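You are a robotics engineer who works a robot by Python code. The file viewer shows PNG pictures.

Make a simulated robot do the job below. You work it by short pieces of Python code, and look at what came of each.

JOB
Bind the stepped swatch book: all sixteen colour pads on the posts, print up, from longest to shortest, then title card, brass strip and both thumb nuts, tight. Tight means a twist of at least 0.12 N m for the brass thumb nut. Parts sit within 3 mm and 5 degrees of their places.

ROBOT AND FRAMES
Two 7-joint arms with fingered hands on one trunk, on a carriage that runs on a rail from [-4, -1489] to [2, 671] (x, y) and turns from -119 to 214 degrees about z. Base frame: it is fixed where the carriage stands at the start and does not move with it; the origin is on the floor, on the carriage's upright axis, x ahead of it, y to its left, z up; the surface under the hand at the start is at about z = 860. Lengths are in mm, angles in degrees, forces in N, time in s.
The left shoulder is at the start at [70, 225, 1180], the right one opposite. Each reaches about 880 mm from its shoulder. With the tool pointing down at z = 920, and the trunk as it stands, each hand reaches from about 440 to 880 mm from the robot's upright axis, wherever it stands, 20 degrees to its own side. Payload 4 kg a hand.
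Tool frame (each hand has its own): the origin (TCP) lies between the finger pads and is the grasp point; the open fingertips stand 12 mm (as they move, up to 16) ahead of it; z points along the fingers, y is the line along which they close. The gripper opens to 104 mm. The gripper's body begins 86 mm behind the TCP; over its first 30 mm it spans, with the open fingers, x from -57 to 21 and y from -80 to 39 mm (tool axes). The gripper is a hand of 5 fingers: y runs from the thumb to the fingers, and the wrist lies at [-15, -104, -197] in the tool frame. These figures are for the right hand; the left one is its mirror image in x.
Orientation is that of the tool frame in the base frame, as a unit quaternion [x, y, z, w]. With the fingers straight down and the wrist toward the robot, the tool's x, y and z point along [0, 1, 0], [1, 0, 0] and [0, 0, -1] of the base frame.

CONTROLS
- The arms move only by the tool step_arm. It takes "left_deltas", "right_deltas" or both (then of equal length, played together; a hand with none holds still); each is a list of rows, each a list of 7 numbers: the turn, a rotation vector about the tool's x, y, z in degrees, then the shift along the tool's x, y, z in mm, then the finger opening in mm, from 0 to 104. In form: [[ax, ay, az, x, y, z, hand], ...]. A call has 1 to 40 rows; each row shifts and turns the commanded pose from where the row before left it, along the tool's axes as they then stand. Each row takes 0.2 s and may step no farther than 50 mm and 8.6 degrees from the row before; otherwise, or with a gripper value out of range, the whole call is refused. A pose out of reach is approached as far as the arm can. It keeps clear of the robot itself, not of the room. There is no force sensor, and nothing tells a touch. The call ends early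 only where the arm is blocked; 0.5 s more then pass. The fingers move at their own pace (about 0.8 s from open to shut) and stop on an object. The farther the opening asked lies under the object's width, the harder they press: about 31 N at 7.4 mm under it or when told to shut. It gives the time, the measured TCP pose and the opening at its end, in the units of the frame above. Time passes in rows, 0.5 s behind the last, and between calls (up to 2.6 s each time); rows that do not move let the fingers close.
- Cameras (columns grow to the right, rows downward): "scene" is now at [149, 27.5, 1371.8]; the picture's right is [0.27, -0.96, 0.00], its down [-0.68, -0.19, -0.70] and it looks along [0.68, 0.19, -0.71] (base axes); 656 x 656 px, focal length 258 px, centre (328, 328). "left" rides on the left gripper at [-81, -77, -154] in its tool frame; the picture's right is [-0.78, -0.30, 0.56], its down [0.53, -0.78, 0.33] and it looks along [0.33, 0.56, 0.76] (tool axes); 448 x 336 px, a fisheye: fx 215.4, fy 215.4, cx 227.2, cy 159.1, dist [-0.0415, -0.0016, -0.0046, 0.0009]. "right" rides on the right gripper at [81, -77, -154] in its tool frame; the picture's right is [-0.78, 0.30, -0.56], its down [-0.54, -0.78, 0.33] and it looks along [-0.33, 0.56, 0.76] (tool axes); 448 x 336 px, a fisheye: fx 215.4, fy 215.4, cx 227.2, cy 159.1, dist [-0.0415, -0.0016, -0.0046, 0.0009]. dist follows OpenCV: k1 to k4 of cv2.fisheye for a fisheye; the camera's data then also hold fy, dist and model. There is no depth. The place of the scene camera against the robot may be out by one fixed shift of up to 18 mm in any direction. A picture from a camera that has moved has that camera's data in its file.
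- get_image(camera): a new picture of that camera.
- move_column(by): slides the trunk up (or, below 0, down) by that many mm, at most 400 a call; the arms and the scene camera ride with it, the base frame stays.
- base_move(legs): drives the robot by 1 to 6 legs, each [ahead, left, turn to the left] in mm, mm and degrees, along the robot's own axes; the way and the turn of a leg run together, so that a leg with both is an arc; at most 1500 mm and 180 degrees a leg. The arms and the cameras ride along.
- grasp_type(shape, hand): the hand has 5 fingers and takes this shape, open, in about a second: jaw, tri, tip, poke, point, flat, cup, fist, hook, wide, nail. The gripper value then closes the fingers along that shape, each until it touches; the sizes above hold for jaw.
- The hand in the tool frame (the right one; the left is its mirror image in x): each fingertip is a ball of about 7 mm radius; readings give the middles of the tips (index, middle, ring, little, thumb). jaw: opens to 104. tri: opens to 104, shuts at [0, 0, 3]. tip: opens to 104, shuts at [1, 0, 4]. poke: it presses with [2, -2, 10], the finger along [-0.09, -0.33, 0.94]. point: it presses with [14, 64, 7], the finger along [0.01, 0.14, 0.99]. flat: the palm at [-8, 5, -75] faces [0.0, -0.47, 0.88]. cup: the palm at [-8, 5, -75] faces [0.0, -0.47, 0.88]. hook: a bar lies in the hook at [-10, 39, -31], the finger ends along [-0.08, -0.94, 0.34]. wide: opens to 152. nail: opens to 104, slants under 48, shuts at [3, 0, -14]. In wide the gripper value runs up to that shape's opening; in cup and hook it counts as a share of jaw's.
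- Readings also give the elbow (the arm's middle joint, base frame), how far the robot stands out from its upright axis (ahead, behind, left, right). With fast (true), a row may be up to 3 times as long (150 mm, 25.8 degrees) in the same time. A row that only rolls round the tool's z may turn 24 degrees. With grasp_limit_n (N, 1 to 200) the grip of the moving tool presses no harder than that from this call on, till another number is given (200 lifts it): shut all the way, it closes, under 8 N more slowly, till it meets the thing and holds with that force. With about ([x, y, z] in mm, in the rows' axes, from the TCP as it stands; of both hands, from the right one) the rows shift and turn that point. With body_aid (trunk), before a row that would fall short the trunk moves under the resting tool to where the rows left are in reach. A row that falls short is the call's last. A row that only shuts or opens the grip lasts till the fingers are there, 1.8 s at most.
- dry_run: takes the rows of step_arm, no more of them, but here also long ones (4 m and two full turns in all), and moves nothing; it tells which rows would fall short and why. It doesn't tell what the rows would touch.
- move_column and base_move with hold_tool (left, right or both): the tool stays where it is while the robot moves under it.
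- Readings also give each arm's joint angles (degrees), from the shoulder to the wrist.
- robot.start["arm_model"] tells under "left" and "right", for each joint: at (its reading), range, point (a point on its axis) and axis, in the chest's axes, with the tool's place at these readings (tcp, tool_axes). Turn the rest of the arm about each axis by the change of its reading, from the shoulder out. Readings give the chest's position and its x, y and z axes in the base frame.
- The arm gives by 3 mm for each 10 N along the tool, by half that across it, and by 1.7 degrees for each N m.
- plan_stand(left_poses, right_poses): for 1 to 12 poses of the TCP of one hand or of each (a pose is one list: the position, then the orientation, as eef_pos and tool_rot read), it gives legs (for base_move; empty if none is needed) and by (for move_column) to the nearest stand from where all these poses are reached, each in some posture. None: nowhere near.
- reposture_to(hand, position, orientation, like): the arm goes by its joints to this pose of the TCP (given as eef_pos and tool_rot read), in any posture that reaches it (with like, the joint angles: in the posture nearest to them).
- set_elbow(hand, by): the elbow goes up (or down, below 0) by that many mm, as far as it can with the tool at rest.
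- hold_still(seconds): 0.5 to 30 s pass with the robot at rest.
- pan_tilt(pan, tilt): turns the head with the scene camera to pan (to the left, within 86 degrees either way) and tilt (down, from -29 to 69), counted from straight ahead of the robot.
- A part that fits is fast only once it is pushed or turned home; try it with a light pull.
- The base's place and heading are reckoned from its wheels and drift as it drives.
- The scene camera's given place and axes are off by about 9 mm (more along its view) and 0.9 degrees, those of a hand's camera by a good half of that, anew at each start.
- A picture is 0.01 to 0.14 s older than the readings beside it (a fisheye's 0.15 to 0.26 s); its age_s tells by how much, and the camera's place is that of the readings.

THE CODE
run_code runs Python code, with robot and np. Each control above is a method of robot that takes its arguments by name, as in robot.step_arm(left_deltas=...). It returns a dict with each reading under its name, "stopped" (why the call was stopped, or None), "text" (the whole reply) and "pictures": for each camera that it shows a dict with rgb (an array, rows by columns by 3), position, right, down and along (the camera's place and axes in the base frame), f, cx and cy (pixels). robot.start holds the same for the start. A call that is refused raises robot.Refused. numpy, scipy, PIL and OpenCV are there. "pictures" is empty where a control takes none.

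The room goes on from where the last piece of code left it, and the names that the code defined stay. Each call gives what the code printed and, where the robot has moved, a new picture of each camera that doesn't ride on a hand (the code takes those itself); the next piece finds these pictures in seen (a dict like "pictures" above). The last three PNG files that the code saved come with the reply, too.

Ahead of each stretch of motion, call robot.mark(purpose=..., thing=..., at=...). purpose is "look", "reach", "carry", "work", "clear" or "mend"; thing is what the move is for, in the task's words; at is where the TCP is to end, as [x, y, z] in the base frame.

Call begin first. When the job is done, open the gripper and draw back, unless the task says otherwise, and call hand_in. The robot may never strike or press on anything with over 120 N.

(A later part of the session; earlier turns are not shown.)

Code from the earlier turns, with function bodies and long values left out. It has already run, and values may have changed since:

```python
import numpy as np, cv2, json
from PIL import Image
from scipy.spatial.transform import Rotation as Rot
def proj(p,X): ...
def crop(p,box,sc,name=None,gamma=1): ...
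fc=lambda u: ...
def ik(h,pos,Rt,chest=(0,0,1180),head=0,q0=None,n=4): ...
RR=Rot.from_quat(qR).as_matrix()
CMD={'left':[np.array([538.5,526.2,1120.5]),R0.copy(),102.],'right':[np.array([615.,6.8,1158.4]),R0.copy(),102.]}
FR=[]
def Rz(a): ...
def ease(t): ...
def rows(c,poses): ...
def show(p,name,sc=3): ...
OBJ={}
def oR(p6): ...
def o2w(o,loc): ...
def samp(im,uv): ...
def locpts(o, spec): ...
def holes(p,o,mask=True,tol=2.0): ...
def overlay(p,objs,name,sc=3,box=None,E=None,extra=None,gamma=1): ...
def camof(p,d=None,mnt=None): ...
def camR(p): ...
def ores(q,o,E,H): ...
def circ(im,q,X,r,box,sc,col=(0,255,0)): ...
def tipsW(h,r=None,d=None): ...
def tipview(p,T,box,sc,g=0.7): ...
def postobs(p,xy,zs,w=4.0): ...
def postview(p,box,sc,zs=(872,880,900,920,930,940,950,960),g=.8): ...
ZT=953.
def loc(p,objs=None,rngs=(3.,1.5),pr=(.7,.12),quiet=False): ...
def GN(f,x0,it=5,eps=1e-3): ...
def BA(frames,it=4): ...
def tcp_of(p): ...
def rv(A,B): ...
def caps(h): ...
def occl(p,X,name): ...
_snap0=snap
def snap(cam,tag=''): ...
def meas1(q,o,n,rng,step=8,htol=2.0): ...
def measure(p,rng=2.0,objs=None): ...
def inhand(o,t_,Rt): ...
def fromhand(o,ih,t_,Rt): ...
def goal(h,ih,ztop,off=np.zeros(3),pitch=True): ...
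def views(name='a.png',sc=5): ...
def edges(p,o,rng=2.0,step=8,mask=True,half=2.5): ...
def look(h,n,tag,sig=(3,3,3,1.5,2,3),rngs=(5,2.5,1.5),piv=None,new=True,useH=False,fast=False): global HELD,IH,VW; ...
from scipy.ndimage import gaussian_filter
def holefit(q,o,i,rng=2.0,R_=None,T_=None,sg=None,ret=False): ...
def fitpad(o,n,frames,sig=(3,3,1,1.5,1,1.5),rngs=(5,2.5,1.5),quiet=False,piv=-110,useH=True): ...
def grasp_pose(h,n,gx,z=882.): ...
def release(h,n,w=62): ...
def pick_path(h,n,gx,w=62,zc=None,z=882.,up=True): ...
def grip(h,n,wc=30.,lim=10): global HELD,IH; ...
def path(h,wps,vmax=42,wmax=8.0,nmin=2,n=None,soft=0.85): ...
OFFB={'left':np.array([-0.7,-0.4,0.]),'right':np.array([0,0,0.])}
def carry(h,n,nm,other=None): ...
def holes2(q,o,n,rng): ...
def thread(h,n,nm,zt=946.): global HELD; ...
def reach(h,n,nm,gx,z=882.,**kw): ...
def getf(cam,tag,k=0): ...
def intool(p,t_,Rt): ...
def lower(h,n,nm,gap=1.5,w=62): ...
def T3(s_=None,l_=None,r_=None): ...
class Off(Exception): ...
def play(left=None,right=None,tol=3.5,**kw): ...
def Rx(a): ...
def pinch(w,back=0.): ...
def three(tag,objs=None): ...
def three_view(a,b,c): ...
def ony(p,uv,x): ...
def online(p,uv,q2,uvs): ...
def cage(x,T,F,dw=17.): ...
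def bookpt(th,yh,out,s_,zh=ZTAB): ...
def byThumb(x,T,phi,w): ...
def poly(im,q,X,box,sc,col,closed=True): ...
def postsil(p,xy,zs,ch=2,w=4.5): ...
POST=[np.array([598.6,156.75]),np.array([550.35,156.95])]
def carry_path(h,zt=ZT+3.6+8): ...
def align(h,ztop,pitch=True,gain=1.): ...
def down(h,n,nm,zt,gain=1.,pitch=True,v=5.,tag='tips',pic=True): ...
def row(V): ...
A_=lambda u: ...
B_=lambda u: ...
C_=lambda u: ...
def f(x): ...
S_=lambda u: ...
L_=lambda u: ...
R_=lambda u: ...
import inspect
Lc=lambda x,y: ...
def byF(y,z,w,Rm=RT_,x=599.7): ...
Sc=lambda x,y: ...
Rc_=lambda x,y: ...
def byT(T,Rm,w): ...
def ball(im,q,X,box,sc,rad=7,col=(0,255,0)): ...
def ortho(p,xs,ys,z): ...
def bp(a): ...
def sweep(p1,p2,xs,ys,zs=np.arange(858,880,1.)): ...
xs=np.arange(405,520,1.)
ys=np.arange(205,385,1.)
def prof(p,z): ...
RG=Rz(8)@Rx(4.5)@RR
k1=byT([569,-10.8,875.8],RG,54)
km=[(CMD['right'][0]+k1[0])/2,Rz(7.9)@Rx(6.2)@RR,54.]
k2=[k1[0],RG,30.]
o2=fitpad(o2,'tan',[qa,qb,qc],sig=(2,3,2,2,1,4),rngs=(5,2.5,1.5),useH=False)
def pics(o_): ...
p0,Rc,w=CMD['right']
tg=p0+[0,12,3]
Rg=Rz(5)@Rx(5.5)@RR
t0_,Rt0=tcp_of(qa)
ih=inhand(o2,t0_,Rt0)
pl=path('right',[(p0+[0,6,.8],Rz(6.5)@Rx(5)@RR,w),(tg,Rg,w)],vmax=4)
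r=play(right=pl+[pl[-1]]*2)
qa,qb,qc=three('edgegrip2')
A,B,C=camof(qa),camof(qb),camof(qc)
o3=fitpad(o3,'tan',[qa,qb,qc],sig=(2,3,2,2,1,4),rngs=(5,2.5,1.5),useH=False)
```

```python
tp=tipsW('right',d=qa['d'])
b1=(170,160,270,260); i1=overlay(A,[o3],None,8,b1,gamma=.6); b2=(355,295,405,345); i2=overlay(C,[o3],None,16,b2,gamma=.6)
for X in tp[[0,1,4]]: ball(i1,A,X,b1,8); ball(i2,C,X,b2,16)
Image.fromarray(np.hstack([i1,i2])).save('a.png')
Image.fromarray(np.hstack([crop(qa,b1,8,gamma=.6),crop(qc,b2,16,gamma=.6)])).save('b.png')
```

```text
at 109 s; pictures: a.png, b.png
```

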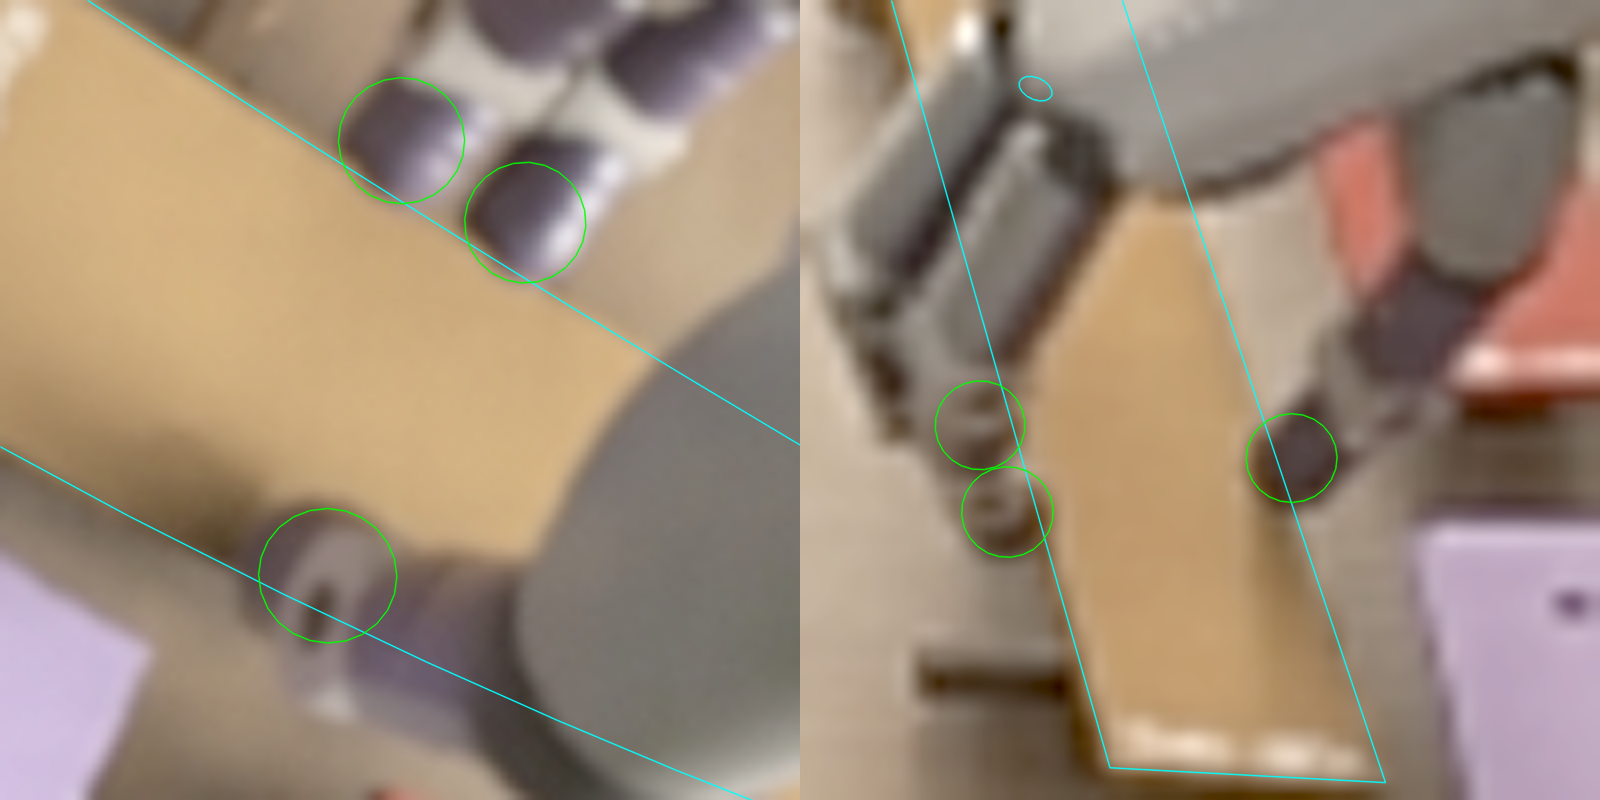

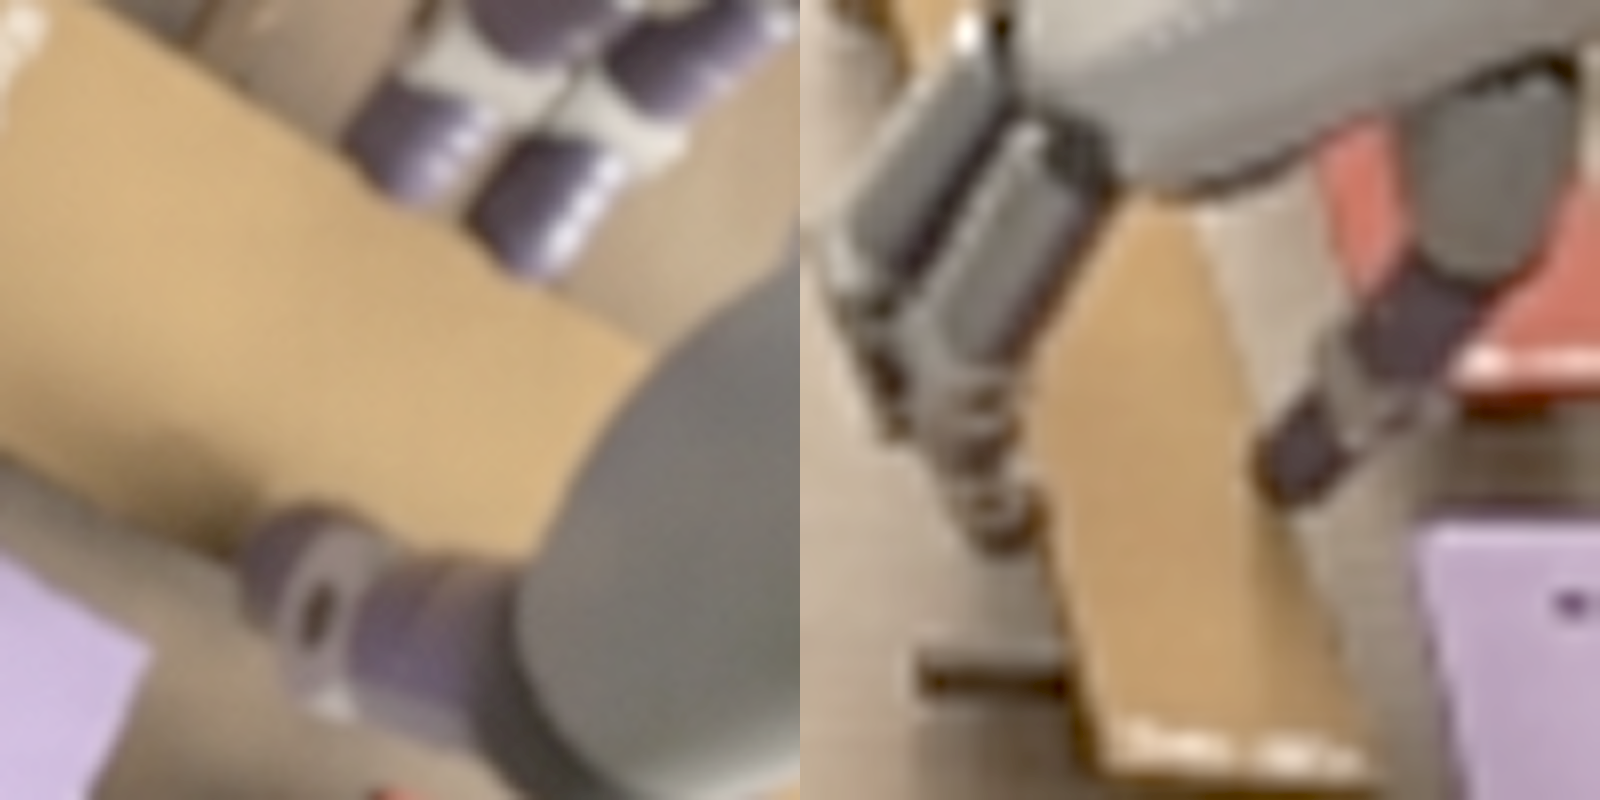

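```python
t0_,Rt0=tcp_of(qa); ih=inhand(o3,t0_,Rt0); p0,Rc,w=CMD['right']; off=t0_-p0; print(off)
c0=o2w(o3,[-137,0,0]); print(c0)
def padpose(c,yaw,pitch,roll):
    Rp=Rot.from_euler('ZYX',[yaw,pitch,roll],degrees=True).as_matrix(); Rt=Rp@ih[1].T
    return (np.array(c)+Rp@[137,0,0]-Rt@ih[0]-off,Rt@Rt0.T@Rc,w)
wps=[padpose([c0[0]-1,40,880.3],3.,-.4,11.),padpose([c0[0]-2,49,881.2],1.,-.2,5.),padpose([c0[0]-3,57,880.6],0,0,0.5)]
pl=path('right',wps,vmax=5,wmax=3)
robot.mark(purpose="mend",thing="tan colour pad",at=wps[-1][0].tolist())
r=play(right=pl+[pl[-1]]*2)
print(r['right_fingertips'])
qa,qb,qc=three('onrests'); A,B,C=camof(qa),camof(qb),camof(qc)
print(tipsW('right',d=qa['d']))
o4=fromhand(o3,ih,*tcp_of(qa)); print(o4['p'])
o4=fitpad(o4,'tan',[qa,qb,qc],sig=(2,3,2,2,1,4),rngs=(5,2.5,1.5),useH=False)
print(o2w(o4,locpts(o4,np.array([[0,0,0],[1,0,0],[0,1,0],[1,1,0.]]))))
pics(o4)
```

```text
[-1.66  0.1  -0.14]
[565.48  31.08 878.34]
right cmd [561.67  63.98 887.41] err [-0.07  1.62  0.09] rot [-0.03 -0.02  0.04] w 30.1 t 111.7 n 11
[[8.5, 20.4, 3.7], [-8.3, 20.6, 4.2], [-25.2, -4.3, -63.7], [-36.1, -5.8, -70.1], [-0.1, -27.1, 2.9]]
right onrests d [-0.73  0.18 -1.7  -0.15  0.13  0.06] sd [0.12 0.09 0.14 0.05 0.07 0.03] n 185 rms 0.36
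left onrests d [ 0.55  0.51  0.53  0.07 -0.05 -0.03] sd [0.24 0.13 0.26 0.07 0.1  0.04] n 207 rms 0.41
scene onrests d [-0.34 -0.28  0.02  0.04  0.02 -0.02] sd [0.48 0.5  0.39 0.04 0.05 0.03] n 521 rms 0.24
[[552.34  85.51 879.48]
 [569.13  85.61 878.79]
 [586.72  70.03 949.24]
 [597.68  69.39 955.68]
 [560.94  38.53 886.57]]
[699.93  57.43 880.07  -0.24   0.2    0.19]
tan pose [699.95  61.41 880.02   2.02   0.26   1.43] dx [ 0.08 -0.34  0.07  2.25  0.06  1.23] sd [0.34 0.19 0.34 0.17 0.26 0.82]
    right s0:14/-0.01 s1:16/0.13 s2:1/0.27 s3:6/0.17 H None []
    left s0:27/0.08 s1:20/-0.05 s2:7/0.18 s3:1/0.24 H None []
    scene s0:5/-0.03 s1:4/0.13 H None []
[[715.22  84.5  880.51]
 [716.8   39.46 879.39]
 [504.23  77.07 881.47]
 [505.81  32.04 880.35]]
at 112 s; pictures: scene, a.png, b.png
```

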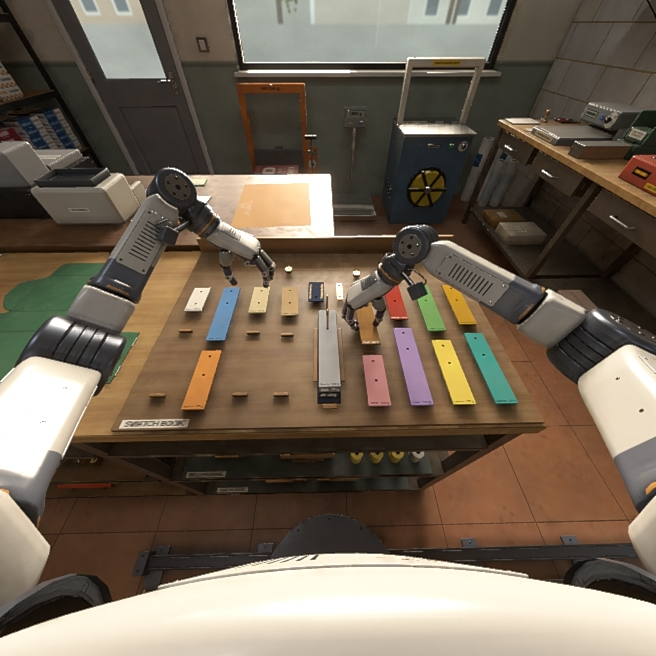

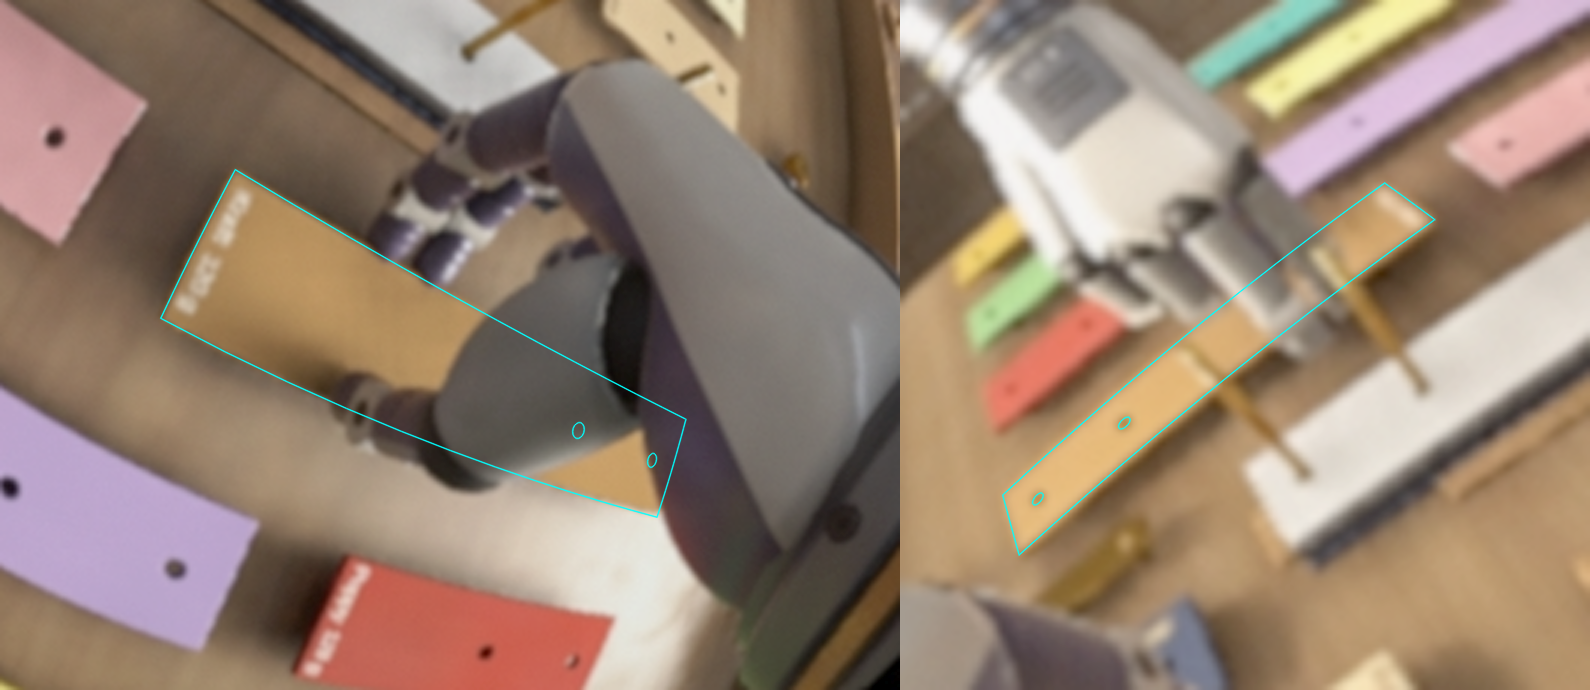

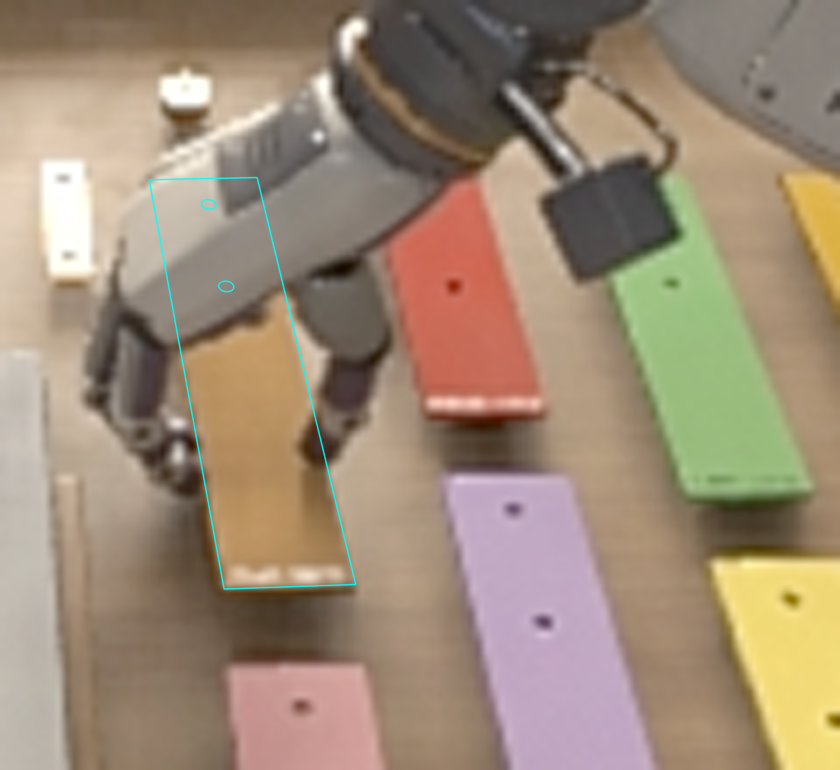

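```python
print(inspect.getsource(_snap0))
for p in FR:
    if p['cam']!='scene' and 'sd' in p and 'cmd' in p:
        try:
            t_,Rt=tcp_of(p); c=p['cmd'][p['cam']] if isinstance(p['cmd'],dict) else p['cmd']
            print(p['cam'][0],p['tag'].ljust(12),np.round(c[0],0),'off',np.round(t_-c[0],2),'rot',np.round(rv(Rt,c[1]),2),'sd',np.round(p['sd'][:3],2))
        except Exception as e: print(e)
print([k for k in qa])
```

```text
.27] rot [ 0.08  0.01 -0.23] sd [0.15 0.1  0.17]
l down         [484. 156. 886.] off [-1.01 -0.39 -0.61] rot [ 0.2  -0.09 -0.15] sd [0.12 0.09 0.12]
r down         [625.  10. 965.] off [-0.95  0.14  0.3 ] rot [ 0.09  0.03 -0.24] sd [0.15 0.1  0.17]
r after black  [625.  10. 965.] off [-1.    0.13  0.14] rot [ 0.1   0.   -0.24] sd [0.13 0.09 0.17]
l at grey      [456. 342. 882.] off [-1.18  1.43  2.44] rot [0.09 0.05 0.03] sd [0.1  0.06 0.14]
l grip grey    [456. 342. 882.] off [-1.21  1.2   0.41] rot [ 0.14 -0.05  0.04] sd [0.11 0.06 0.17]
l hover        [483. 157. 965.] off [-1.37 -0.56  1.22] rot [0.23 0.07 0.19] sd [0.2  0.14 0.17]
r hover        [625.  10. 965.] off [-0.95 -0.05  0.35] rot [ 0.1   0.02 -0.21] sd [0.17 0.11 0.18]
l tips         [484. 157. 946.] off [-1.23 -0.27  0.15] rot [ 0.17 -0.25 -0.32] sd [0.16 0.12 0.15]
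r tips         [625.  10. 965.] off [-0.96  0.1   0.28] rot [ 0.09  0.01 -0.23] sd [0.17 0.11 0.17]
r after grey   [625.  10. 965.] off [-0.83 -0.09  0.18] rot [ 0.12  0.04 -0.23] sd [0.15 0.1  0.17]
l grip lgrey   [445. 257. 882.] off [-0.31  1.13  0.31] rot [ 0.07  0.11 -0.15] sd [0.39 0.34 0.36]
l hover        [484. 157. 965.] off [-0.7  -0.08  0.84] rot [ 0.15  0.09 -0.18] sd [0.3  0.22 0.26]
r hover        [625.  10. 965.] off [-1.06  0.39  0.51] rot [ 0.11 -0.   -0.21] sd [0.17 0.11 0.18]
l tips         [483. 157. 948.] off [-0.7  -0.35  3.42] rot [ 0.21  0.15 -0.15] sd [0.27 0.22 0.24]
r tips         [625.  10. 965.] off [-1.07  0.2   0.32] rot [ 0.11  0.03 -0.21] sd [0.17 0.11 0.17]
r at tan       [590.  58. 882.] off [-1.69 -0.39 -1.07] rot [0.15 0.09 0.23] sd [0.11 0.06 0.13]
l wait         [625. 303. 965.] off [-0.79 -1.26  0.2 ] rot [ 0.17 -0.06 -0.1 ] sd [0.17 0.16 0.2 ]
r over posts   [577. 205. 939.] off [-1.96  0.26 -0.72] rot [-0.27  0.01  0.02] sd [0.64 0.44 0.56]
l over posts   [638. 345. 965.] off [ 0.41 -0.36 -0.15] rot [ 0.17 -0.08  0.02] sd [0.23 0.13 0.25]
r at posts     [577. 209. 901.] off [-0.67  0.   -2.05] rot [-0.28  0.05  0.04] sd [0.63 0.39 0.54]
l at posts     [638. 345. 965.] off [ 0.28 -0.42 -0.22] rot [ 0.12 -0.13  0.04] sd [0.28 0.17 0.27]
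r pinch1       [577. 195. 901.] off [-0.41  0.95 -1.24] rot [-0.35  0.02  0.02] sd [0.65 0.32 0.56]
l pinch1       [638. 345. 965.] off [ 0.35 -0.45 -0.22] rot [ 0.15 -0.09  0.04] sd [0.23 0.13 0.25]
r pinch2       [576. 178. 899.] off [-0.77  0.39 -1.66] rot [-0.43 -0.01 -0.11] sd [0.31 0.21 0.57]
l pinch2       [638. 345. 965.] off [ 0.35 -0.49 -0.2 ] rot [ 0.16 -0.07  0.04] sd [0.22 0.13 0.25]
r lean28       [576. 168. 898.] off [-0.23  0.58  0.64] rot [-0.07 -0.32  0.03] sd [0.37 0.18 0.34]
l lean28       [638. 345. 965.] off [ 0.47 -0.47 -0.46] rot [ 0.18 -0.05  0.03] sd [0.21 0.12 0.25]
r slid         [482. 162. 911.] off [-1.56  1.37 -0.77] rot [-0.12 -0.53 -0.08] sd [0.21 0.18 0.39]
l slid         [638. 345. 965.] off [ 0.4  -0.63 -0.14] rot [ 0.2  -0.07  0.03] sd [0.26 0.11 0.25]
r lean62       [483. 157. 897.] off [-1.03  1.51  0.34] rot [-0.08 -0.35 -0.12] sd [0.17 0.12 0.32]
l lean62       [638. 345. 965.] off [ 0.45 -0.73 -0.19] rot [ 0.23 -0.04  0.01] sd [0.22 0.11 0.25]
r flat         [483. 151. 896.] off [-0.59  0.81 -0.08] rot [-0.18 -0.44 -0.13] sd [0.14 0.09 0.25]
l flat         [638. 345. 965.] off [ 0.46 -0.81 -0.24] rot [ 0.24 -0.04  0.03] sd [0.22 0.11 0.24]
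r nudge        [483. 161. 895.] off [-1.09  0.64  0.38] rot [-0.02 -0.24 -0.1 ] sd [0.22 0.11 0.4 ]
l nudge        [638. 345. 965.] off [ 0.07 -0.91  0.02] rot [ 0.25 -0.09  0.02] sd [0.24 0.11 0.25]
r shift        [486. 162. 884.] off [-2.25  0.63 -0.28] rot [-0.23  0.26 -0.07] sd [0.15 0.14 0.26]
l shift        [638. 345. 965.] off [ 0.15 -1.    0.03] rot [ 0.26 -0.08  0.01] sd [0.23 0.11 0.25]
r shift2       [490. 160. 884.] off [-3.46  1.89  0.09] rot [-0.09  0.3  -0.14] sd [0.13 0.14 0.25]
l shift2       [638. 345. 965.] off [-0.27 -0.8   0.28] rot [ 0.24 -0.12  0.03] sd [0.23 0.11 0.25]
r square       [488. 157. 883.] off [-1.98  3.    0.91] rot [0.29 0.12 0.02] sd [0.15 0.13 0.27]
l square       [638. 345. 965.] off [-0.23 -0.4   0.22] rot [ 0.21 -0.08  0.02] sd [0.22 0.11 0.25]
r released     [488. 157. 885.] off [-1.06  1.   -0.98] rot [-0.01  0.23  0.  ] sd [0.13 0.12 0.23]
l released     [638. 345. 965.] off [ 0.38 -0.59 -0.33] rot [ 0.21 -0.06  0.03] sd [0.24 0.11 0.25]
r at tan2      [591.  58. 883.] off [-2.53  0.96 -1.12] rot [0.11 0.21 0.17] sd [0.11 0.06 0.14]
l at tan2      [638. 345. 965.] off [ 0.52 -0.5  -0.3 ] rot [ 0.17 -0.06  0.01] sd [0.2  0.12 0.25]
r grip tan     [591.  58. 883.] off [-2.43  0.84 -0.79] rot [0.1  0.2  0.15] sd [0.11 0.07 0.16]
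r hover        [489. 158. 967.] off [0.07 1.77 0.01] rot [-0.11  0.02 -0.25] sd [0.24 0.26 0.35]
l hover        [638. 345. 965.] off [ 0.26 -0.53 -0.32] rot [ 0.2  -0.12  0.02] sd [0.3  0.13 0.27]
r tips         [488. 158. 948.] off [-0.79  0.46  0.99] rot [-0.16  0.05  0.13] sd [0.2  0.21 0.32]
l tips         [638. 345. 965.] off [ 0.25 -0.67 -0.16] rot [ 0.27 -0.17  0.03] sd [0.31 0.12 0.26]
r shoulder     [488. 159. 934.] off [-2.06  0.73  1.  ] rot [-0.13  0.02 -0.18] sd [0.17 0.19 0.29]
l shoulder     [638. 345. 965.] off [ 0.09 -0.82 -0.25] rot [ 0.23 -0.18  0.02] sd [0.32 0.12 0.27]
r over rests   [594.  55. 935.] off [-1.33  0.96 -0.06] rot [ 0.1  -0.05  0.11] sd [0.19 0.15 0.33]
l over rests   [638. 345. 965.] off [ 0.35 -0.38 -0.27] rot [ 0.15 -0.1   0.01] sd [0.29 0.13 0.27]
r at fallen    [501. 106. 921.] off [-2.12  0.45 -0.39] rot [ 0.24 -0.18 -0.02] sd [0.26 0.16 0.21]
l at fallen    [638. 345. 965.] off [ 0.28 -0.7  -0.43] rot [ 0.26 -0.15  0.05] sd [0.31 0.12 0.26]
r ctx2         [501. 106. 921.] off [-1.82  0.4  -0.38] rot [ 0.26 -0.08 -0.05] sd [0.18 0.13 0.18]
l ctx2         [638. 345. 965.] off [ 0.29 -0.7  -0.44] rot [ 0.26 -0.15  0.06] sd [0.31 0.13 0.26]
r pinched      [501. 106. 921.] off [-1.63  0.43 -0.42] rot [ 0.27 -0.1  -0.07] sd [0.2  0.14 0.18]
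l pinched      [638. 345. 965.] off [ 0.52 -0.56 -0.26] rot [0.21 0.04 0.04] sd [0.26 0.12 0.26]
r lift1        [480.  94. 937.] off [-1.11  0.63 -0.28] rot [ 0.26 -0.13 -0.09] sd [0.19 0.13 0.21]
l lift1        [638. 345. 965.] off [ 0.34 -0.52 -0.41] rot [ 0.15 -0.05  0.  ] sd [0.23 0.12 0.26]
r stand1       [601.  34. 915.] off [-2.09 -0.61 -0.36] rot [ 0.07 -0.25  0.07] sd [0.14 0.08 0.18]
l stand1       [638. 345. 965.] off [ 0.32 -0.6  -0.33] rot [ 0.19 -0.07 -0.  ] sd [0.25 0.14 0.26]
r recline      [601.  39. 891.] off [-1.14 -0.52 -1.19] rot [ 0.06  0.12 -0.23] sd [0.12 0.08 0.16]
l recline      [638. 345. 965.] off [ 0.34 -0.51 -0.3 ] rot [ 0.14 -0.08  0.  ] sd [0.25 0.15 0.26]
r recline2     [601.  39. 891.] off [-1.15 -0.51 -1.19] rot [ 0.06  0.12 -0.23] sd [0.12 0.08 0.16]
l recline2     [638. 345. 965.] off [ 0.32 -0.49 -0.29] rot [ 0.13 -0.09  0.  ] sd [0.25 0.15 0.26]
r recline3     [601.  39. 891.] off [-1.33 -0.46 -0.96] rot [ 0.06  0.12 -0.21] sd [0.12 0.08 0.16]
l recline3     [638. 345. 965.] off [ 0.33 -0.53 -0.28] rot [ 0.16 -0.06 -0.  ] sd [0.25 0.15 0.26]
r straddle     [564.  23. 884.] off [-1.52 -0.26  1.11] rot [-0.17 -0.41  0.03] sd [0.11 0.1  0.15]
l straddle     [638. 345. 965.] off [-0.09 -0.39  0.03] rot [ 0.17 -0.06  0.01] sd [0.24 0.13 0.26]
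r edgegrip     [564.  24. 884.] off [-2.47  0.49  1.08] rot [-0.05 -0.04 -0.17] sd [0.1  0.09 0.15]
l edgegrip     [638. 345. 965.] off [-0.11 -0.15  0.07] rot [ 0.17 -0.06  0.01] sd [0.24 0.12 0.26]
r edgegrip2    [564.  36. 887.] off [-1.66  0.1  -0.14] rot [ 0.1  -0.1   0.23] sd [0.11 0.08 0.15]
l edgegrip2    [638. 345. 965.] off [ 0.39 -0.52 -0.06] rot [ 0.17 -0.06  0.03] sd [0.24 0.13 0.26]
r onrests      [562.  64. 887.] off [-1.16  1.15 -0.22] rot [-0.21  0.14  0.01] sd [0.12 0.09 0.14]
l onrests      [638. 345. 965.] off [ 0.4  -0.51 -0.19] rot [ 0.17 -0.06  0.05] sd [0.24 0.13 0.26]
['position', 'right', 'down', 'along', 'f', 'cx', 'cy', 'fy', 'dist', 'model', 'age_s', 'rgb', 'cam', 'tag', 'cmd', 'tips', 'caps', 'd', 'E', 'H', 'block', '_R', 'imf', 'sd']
at 112 s; pictures: none, as the robot has not moved
```

```python
fs=[getf('right','stand1'),getf('left','stand1'),getf('scene','stand1'),getf('right','recline3'),qa,qb,qc]
ims=[]
for p in fs[:3]+fs[4:6]:
    q=camof(p); u=proj(q,[574,157,918]).astype(int); hw=45 if p['cam']!='scene' else 24
    box=(u[0]-hw,max(u[1]-hw,0),u[0]+hw,max(u[1]-hw,0)+2*hw); im=postview(p,box,540/(2*hw),zs=(884,936,953)); ims.append(cv2.resize(im,(540,540)))
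Image.fromarray(np.vstack([np.hstack(ims[:3]),np.hstack(ims[3:]+[ims[0]*0])])).save('a.png')
np.set_printoptions(precision=2,suppress=True,linewidth=200)
for p in fs:
    for i in (0,1):
        s_=postsil(p,POST[i],np.arange(888,953,4.))
        if len(s_): print(p['cam'],p['tag'],i,'n',len(s_),'z',s_[:,0],'off mm',s_[:,1]/np.hypot(s_[:,2],s_[:,3]),'dir',(s_[:,2:4]/np.hypot(s_[:,2],s_[:,3])[:,None]).mean(0))
```

```text
right stand1 0 n 4 z [892. 896. 916. 940.] off mm [0.46 0.55 0.52 1.23] dir [-0.93  0.37]
right stand1 1 n 14 z [888. 892. 896. 908. 912. 916. 920. 924. 928. 932. 936. 940. 948. 952.] off mm [0.16 0.34 0.3  0.51 0.34 0.3  0.17 0.27 0.42 0.52 1.42 1.47 1.47 1.64] dir [-0.99  0.15]
left stand1 0 n 12 z [888. 892. 896. 908. 912. 916. 920. 924. 928. 932. 936. 940.] off mm [ 0.12 -0.    0.17 -0.09  0.04  0.04  0.04 -0.05  0.   -0.49 -2.33 -2.4 ] dir [0.99 0.14]
left stand1 1 n 12 z [896. 900. 908. 912. 916. 920. 924. 928. 932. 936. 940. 944.] off mm [ 0.26  0.15 -0.19 -0.03  0.08  0.09 -0.35 -0.79 -1.53 -2.87 -3.15 -3.27] dir [ 1.   -0.05]
scene stand1 0 n 3 z [888. 892. 896.] off mm [-0.44 -0.48 -0.53] dir [0.02 1.  ]
scene stand1 1 n 16 z [888. 892. 896. 900. 904. 908. 912. 916. 920. 924. 928. 932. 936. 940. 944. 948.] off mm [-0.06  0.03  0.01 -0.02 -0.    0.01  0.11  0.09  0.04  0.03  0.03  0.05  0.67  0.53  0.51  0.45] dir [0.03 1.  ]
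right recline3 0 n 8 z [888. 892. 896. 900. 916. 920. 940. 944.] off mm [0.31 0.4  0.33 0.36 0.51 0.35 1.26 1.16] dir [-0.91  0.41]
right recline3 1 n 13 z [892. 896. 900. 908. 912. 916. 920. 924. 928. 932. 936. 948. 952.] off mm [0.17 0.16 0.19 0.23 0.09 0.24 0.36 0.11 0.11 0.19 1.01 1.25 1.14] dir [-0.99  0.15]
right onrests 0 n 2 z [948. 952.] off mm [0.92 0.95] dir [-0.78  0.63]
right onrests 1 n 11 z [888. 892. 896. 900. 912. 916. 920. 924. 928. 932. 948.] off mm [-0.15  0.13  0.03  0.03  0.08  0.03 -0.06 -0.01 -0.06 -0.1   1.28] dir [-0.91  0.42]
left onrests 0 n 7 z [892. 896. 908. 912. 936. 944. 948.] off mm [ 0.22  0.4   0.05  0.16 -1.72 -1.28 -1.75] dir [0.99 0.14]
scene onrests 0 n 4 z [888. 892. 896. 900.] off mm [-0.48 -0.53 -0.5  -0.44] dir [0.02 1.  ]
scene onrests 1 n 11 z [888. 892. 896. 900. 904. 908. 912. 916. 940. 944. 948.] off mm [0.05 0.22 0.24 0.24 0.2  0.07 0.03 0.01 0.46 0.46 0.49] dir [0.03 1.  ]
at 112 s; pictures: a.png
```

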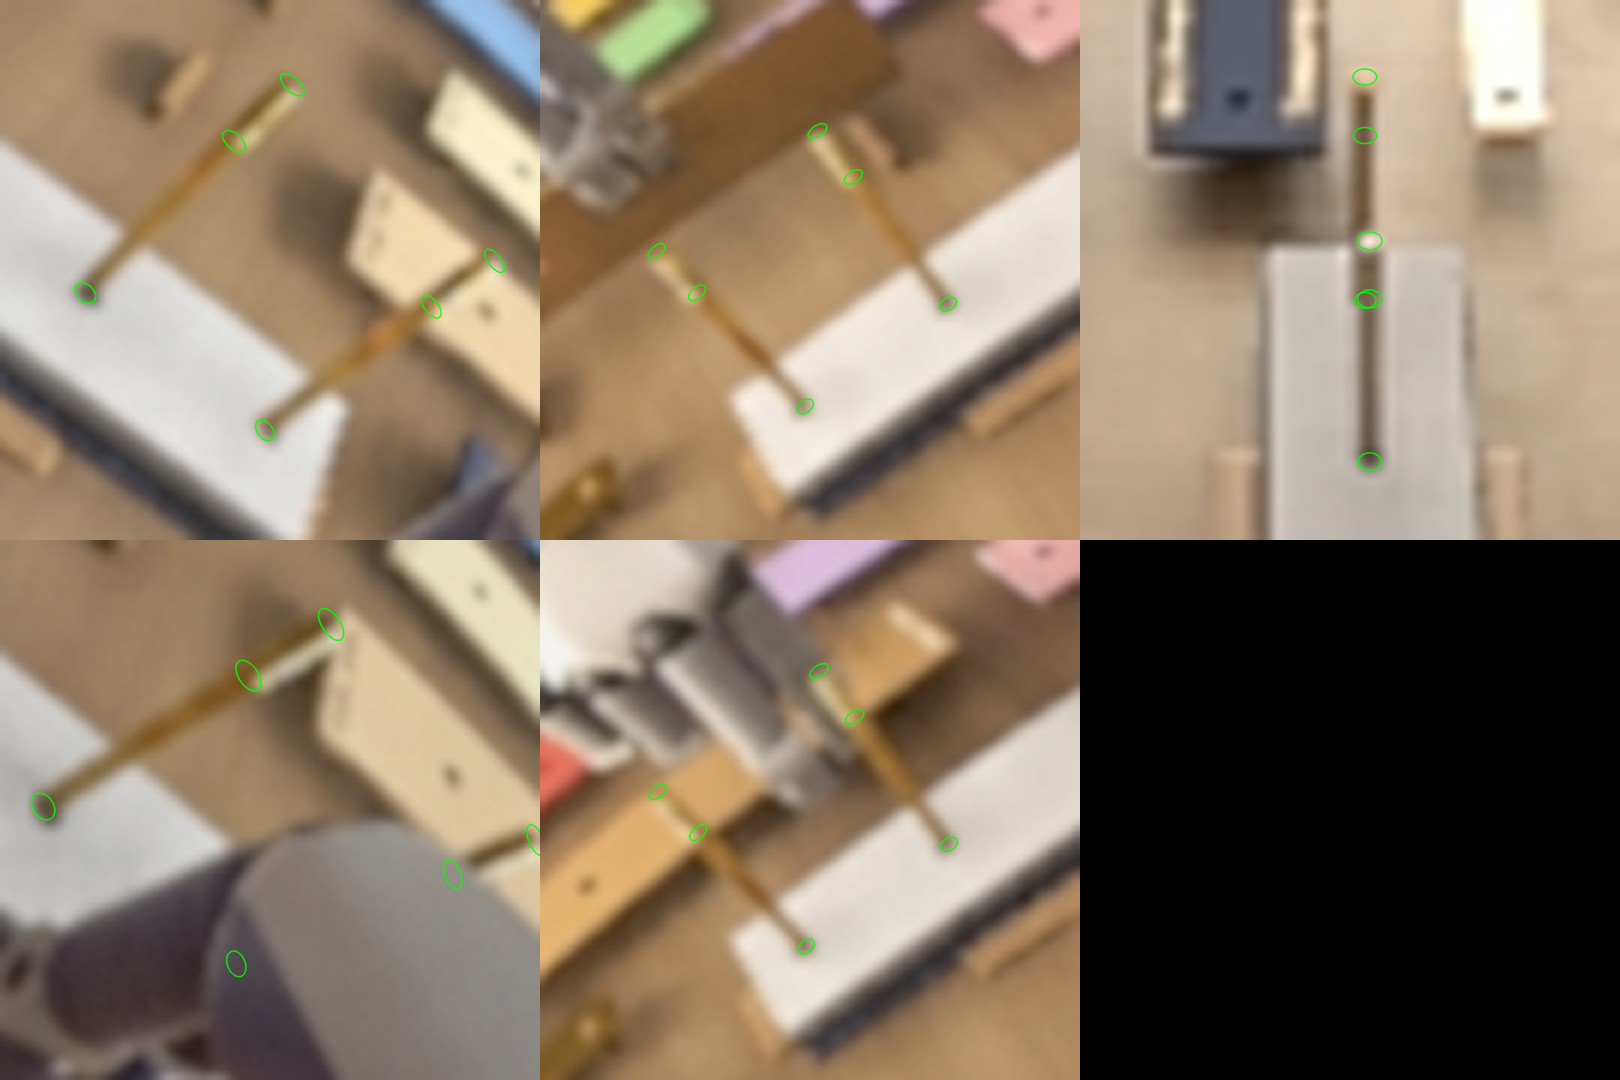

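```python
POST=[np.array([598.55,156.68]),np.array([550.3,157.0])]
o4.pop('M',None); o4['p'][2]=880.01; o4['p'][4:]=0; OBJ['tan']=o4
RG=Rz(2.0)@RR; c_=o2w(o4,[-108,1.5,0]); g=np.r_[c_[:2]-[-1.6,0.3],882.3]
p0,Rc,w=CMD['right']
wps=[(p0+[0,-.5,3.5],Rx(-7)@RR,36.),(np.array([570.,59.,887.]),Rz(1)@Rx(-3)@RR,60.),(g,RG,62.)]
pl=path('right',wps,vmax=9,wmax=4)
for k in pl: print(k[0],round(k[2]))
robot.mark(purpose="mend",thing="tan colour pad",at=g.tolist())
r=play(right=pl+[pl[-1]]*2)
qa,qb,qc=three('at tan3'); A,B,C=camof(qa),camof(qb),camof(qc)
t_,Rt=tcp_of(qa); print('off',t_-g)
o5=fitpad(o4,'tan',[qa,qb,qc],sig=(2,2,.3,2,.2,.3),rngs=(4,2.5,1.5),useH=False)
print('in hand',inhand(o5,t_,Rt)[0], Rt.T@(o2w(o5,[-108,0,0])-t_)); pics(o5)
```

```text
[561.67  63.66 890.54] 34
[564.07  61.42 889.63] 48
[571.15  58.98 886.65] 60
[578.17  58.88 884.71] 61
[585.13  58.83 883.26] 62
[590.75  58.82 882.52] 62
[593.56  58.82 882.3 ] 62
right cmd [593.56  58.82 882.3 ] err [-1.06  0.18 -0.3 ] rot [-0.11 -0.   -0.4 ] w 64.0 t 113.7 n 9
right at tan3 d [-0.33 -0.02 -2.13 -0.01  0.02  0.13] sd [0.11 0.07 0.15 0.06 0.06 0.03] n 167 rms 0.4
left at tan3 d [ 0.66  0.5   0.2   0.15  0.01 -0.06] sd [0.2  0.12 0.25 0.06 0.08 0.03] n 270 rms 0.46
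scene at tan3 d [-0.27 -0.11  0.12  0.03  0.03 -0.03] sd [0.46 0.49 0.38 0.03 0.05 0.03] n 568 rms 0.33
off [-2.11  0.64 -0.59]
tan pose [700.44  60.6  879.66   2.62   0.1    0.08] dx [ 0.54 -1.98 -0.17  0.61  0.1   0.08] sd [0.19 0.15 0.17 0.16 0.13 0.27]
    right s0:16/-0.04 s1:19/0.20 s2:3/-0.07 s3:6/-0.03 H None []
    left s0:27/0.03 s1:25/0.03 s2:6/0.50 s3:4/0.60 H None []
    scene s0:20/0.53 s1:20/0.06 H None []
in hand [-108.97   -2.39    1.76] [-0.98 -3.82  1.88]
at 114 s; pictures: scene, a.png, b.png
```

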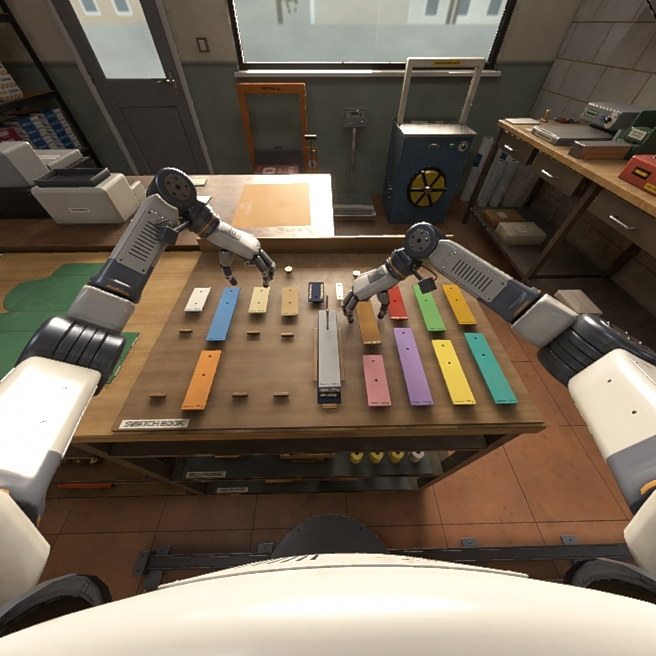

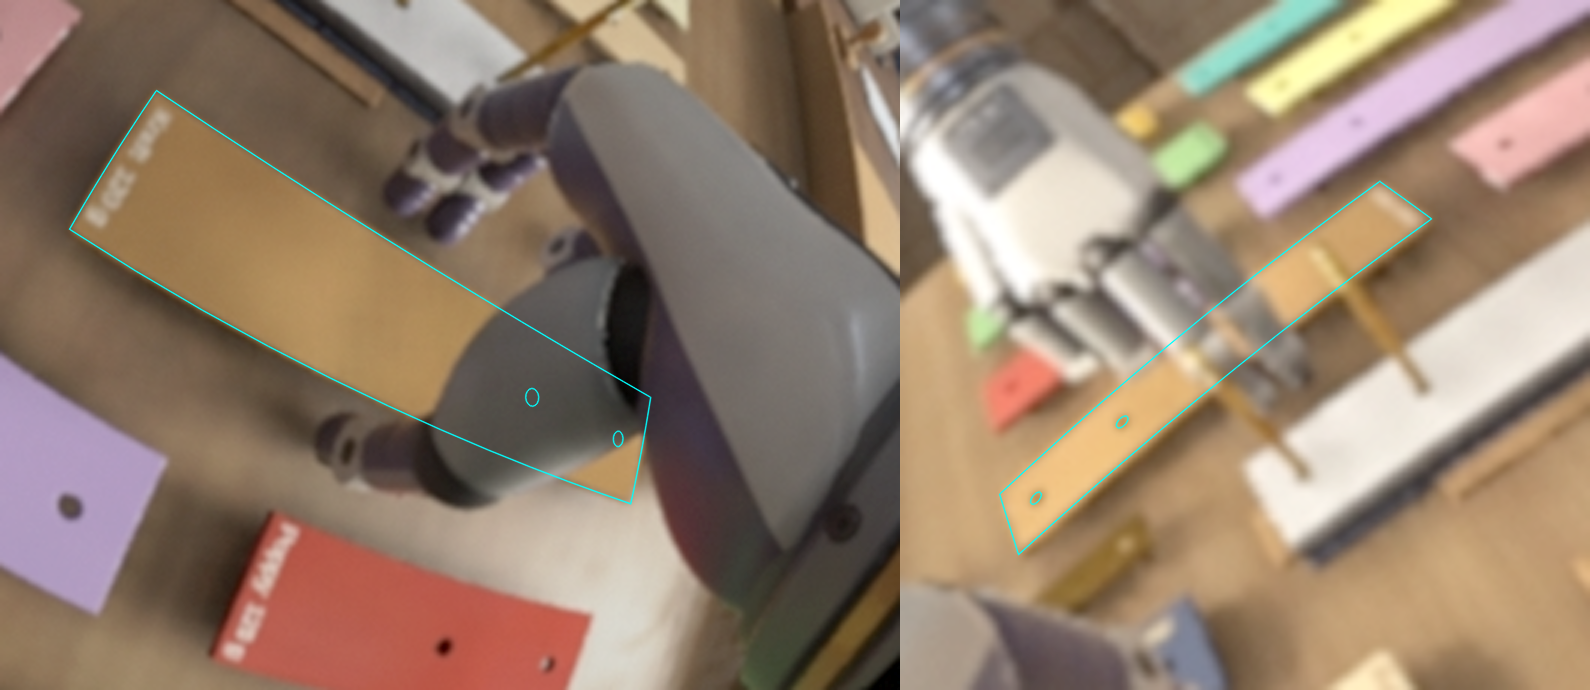

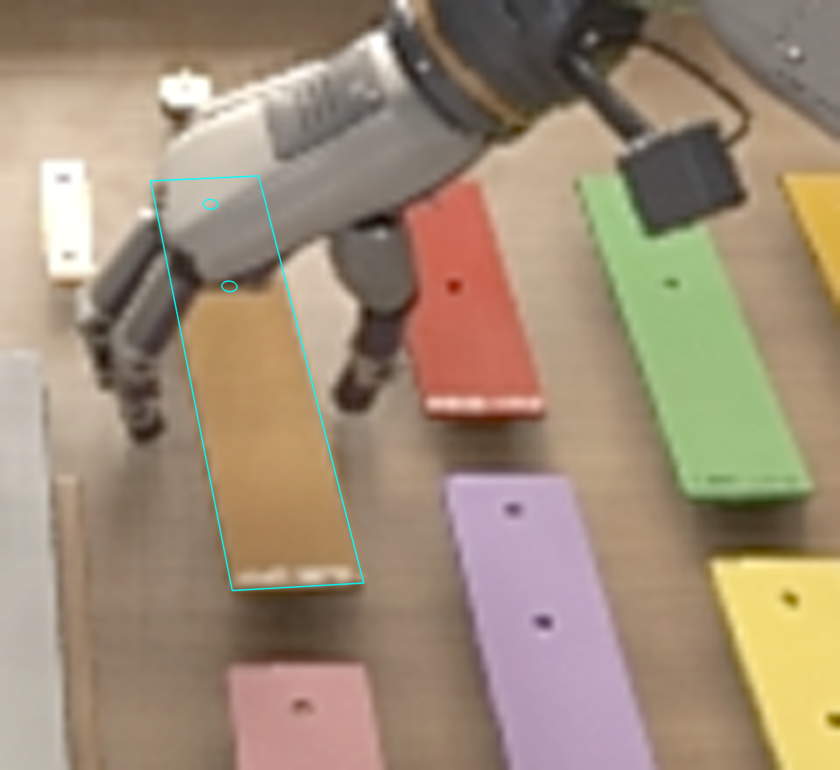

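```python
o5.pop('M',None); OBJ['tan']=o5; TP=3.7
p0,Rc,_=CMD['right']
r=play(right=[[p0,Rc,30.]],grasp_limit_n=20); print(r['right_fingertips'])
HELD=OBJ.pop('tan')
t_,Rt=tcp_of(qa); HELD['p'][1]+=2.3
IH=inhand(HELD,t_,Rt); print(IH[0])
OFFB['right']=np.array([-1.,0.8,0.])
pl,tg=carry_path('right',zt=ZT+TP+9)
for k in pl: print(k[0])
robot.mark(purpose="carry",thing="tan colour pad",at=tg.tolist())
if r['right_width']>35:
    r=play(right=pl+[pl[-1]]*2); print(r['right_fingertips'])
    hs=look('right','tan','hover',useH=True,rngs=(6,3,1.5),fast=False); views()
```

```text
right cmd [593.56  58.82 882.3 ] err [-1.06  0.18 -0.5 ] rot [-0.11 -0.   -0.4 ] w 35.8 t 115.0 n 1
[[8.2, 25.4, 4.1], [-8.3, 25.1, 4.1], [-24.2, -6.5, -58.9], [-35.9, -6.4, -66.3], [-0.3, -28.9, 3.4]]
[-109.05   -0.09    1.75]
[593.56  58.82 891.6 ]
[592.6   59.74 911.33]
[588.    64.17 936.55]
[573.69  77.97 961.43]
[552.8   98.1  970.48]
[532.32 117.84 970.26]
[513.1  136.36 969.46]
[498.1  150.81 968.28]
[490.55 158.09 967.48]
right cmd [490.55 158.09 967.48] err [ 0.65 -0.19 -1.28] rot [ 0.23 -0.12  0.08] w 35.4 t 117.4 n 11
[[8.3, 24.1, 4.3], [-8.3, 25.1, 4.1], [-25.5, -3.9, -65.6], [-36.7, -5.3, -69.4], [0.0, -28.7, 2.5]]
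right hover d [-1.31  1.74 -0.72 -0.21  0.09 -0.11] sd [0.23 0.26 0.35 0.08 0.11 0.04] n 149 rms 0.33
left hover d [ 0.26  0.51  0.41  0.16 -0.08 -0.06] sd [0.3  0.13 0.27 0.07 0.14 0.03] n 181 rms 0.4
scene hover d [-0.26 -0.1   0.04  0.02  0.02 -0.02] sd [0.47 0.49 0.39 0.03 0.05 0.03] n 527 rms 0.22
tcp [489.37 159.03 966.26] off [-1.19  0.94 -1.22] [0.08 0.02 0.02]
pred [598.39 156.88 964.46  -0.33  -0.04   0.36]
tan pose [598.24 154.95 964.    -0.47   0.05   1.63] dx [-0.15 -1.65 -0.3  -0.14  0.09  1.28] sd [0.2  0.18 0.31 0.18 0.23 0.56]
    right s0:7/-0.05 s1:19/-0.34 s2:3/-0.42 s3:1/0.55 H None []
    left s0:19/0.28 s1:17/-0.03 s2:7/0.14 H [0. 1.] [-0.42 -0.13  0.26  0.02]
    scene s0:12/-1.03 s1:12/-0.11 H None []
holes [598.24 154.95 964.   549.93 155.34 964.04] err [-0.31 -1.73 -0.37 -1.66]
at 117 s; pictures: scene, a.png
```

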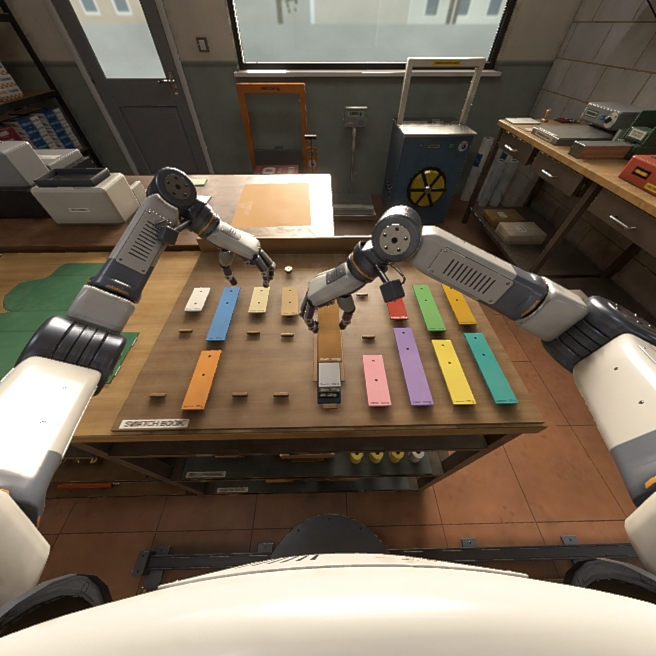

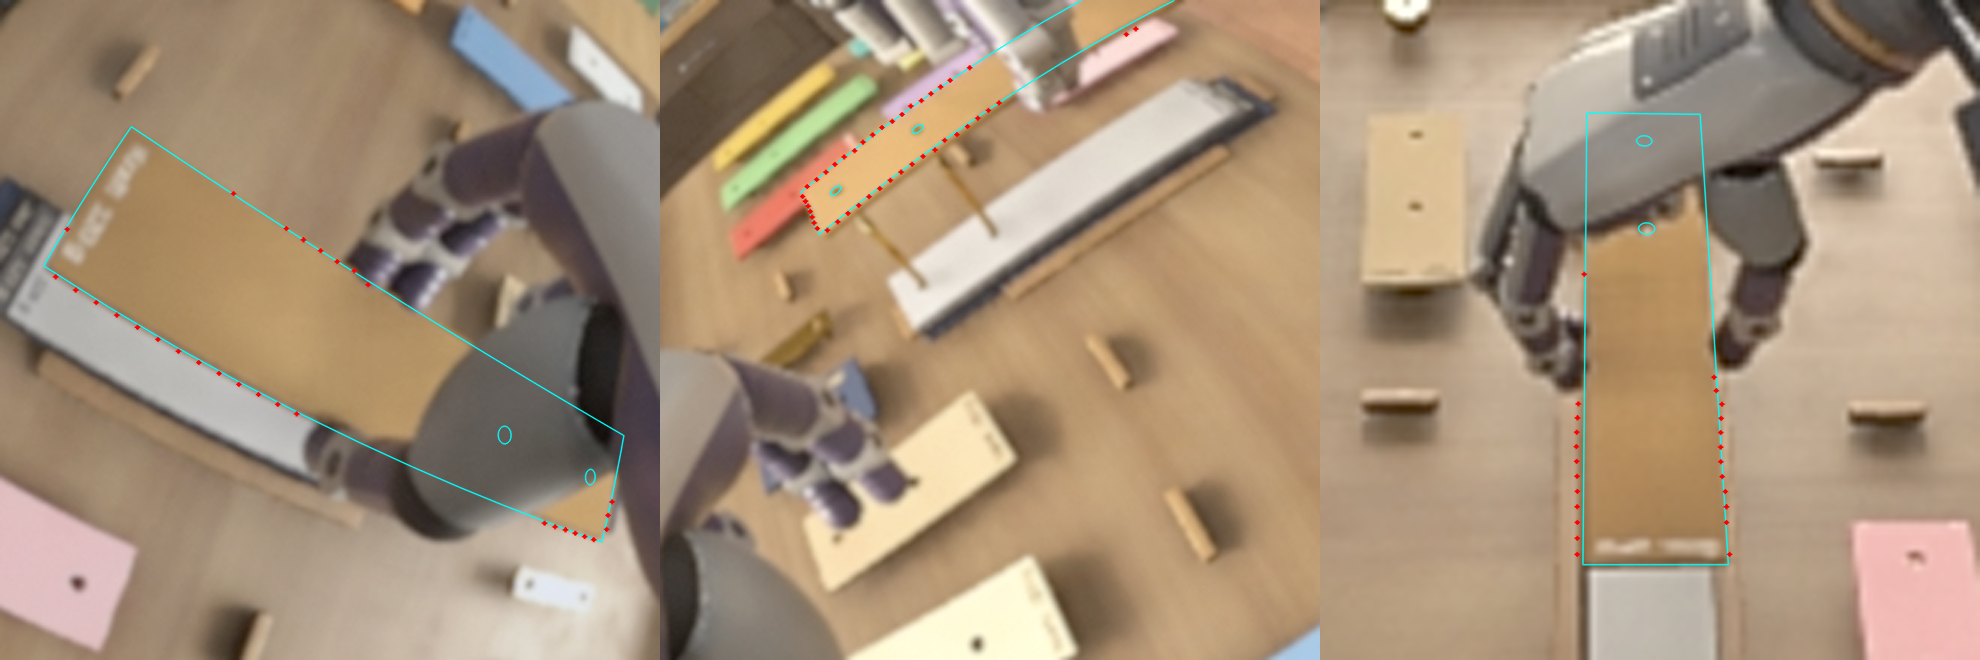

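```python
A,B,C=[camof(p) for p in VW]
def sat(p,box,sc):
    a=crop(p,box,sc).astype(float); s_=(a[...,0]-a[...,2])/(a[...,0]+a[...,2]+1); return np.clip((s_-.1)/.3*255,0,255).astype(np.uint8)[...,None].repeat(3,-1)
def outline(im,q,o,box,sc,col=(0,255,255),dz=0):
    poly(im,q,o2w(o,locpts(o,np.array([[0,0,0],[0,1,0],[1,1,0],[1,0,0.]]))+[0,0,dz]),box,sc,col)
b3=(305,300,355,370); i3=sat(VW[2],b3,11).copy(); outline(i3,C,HELD,b3,11); i4=crop(VW[2],b3,11).copy()
b1=(100,120,310,300); i1=sat(VW[0],b1,770/180).copy(); outline(i1,A,HELD,b1,770/180)
Image.fromarray(np.hstack([i1[:770],i3,i4])).save('a.png')
print(C['position'])
```

```text
[ 142.97  167.3  1371.29]
at 117 s; pictures: a.png
```

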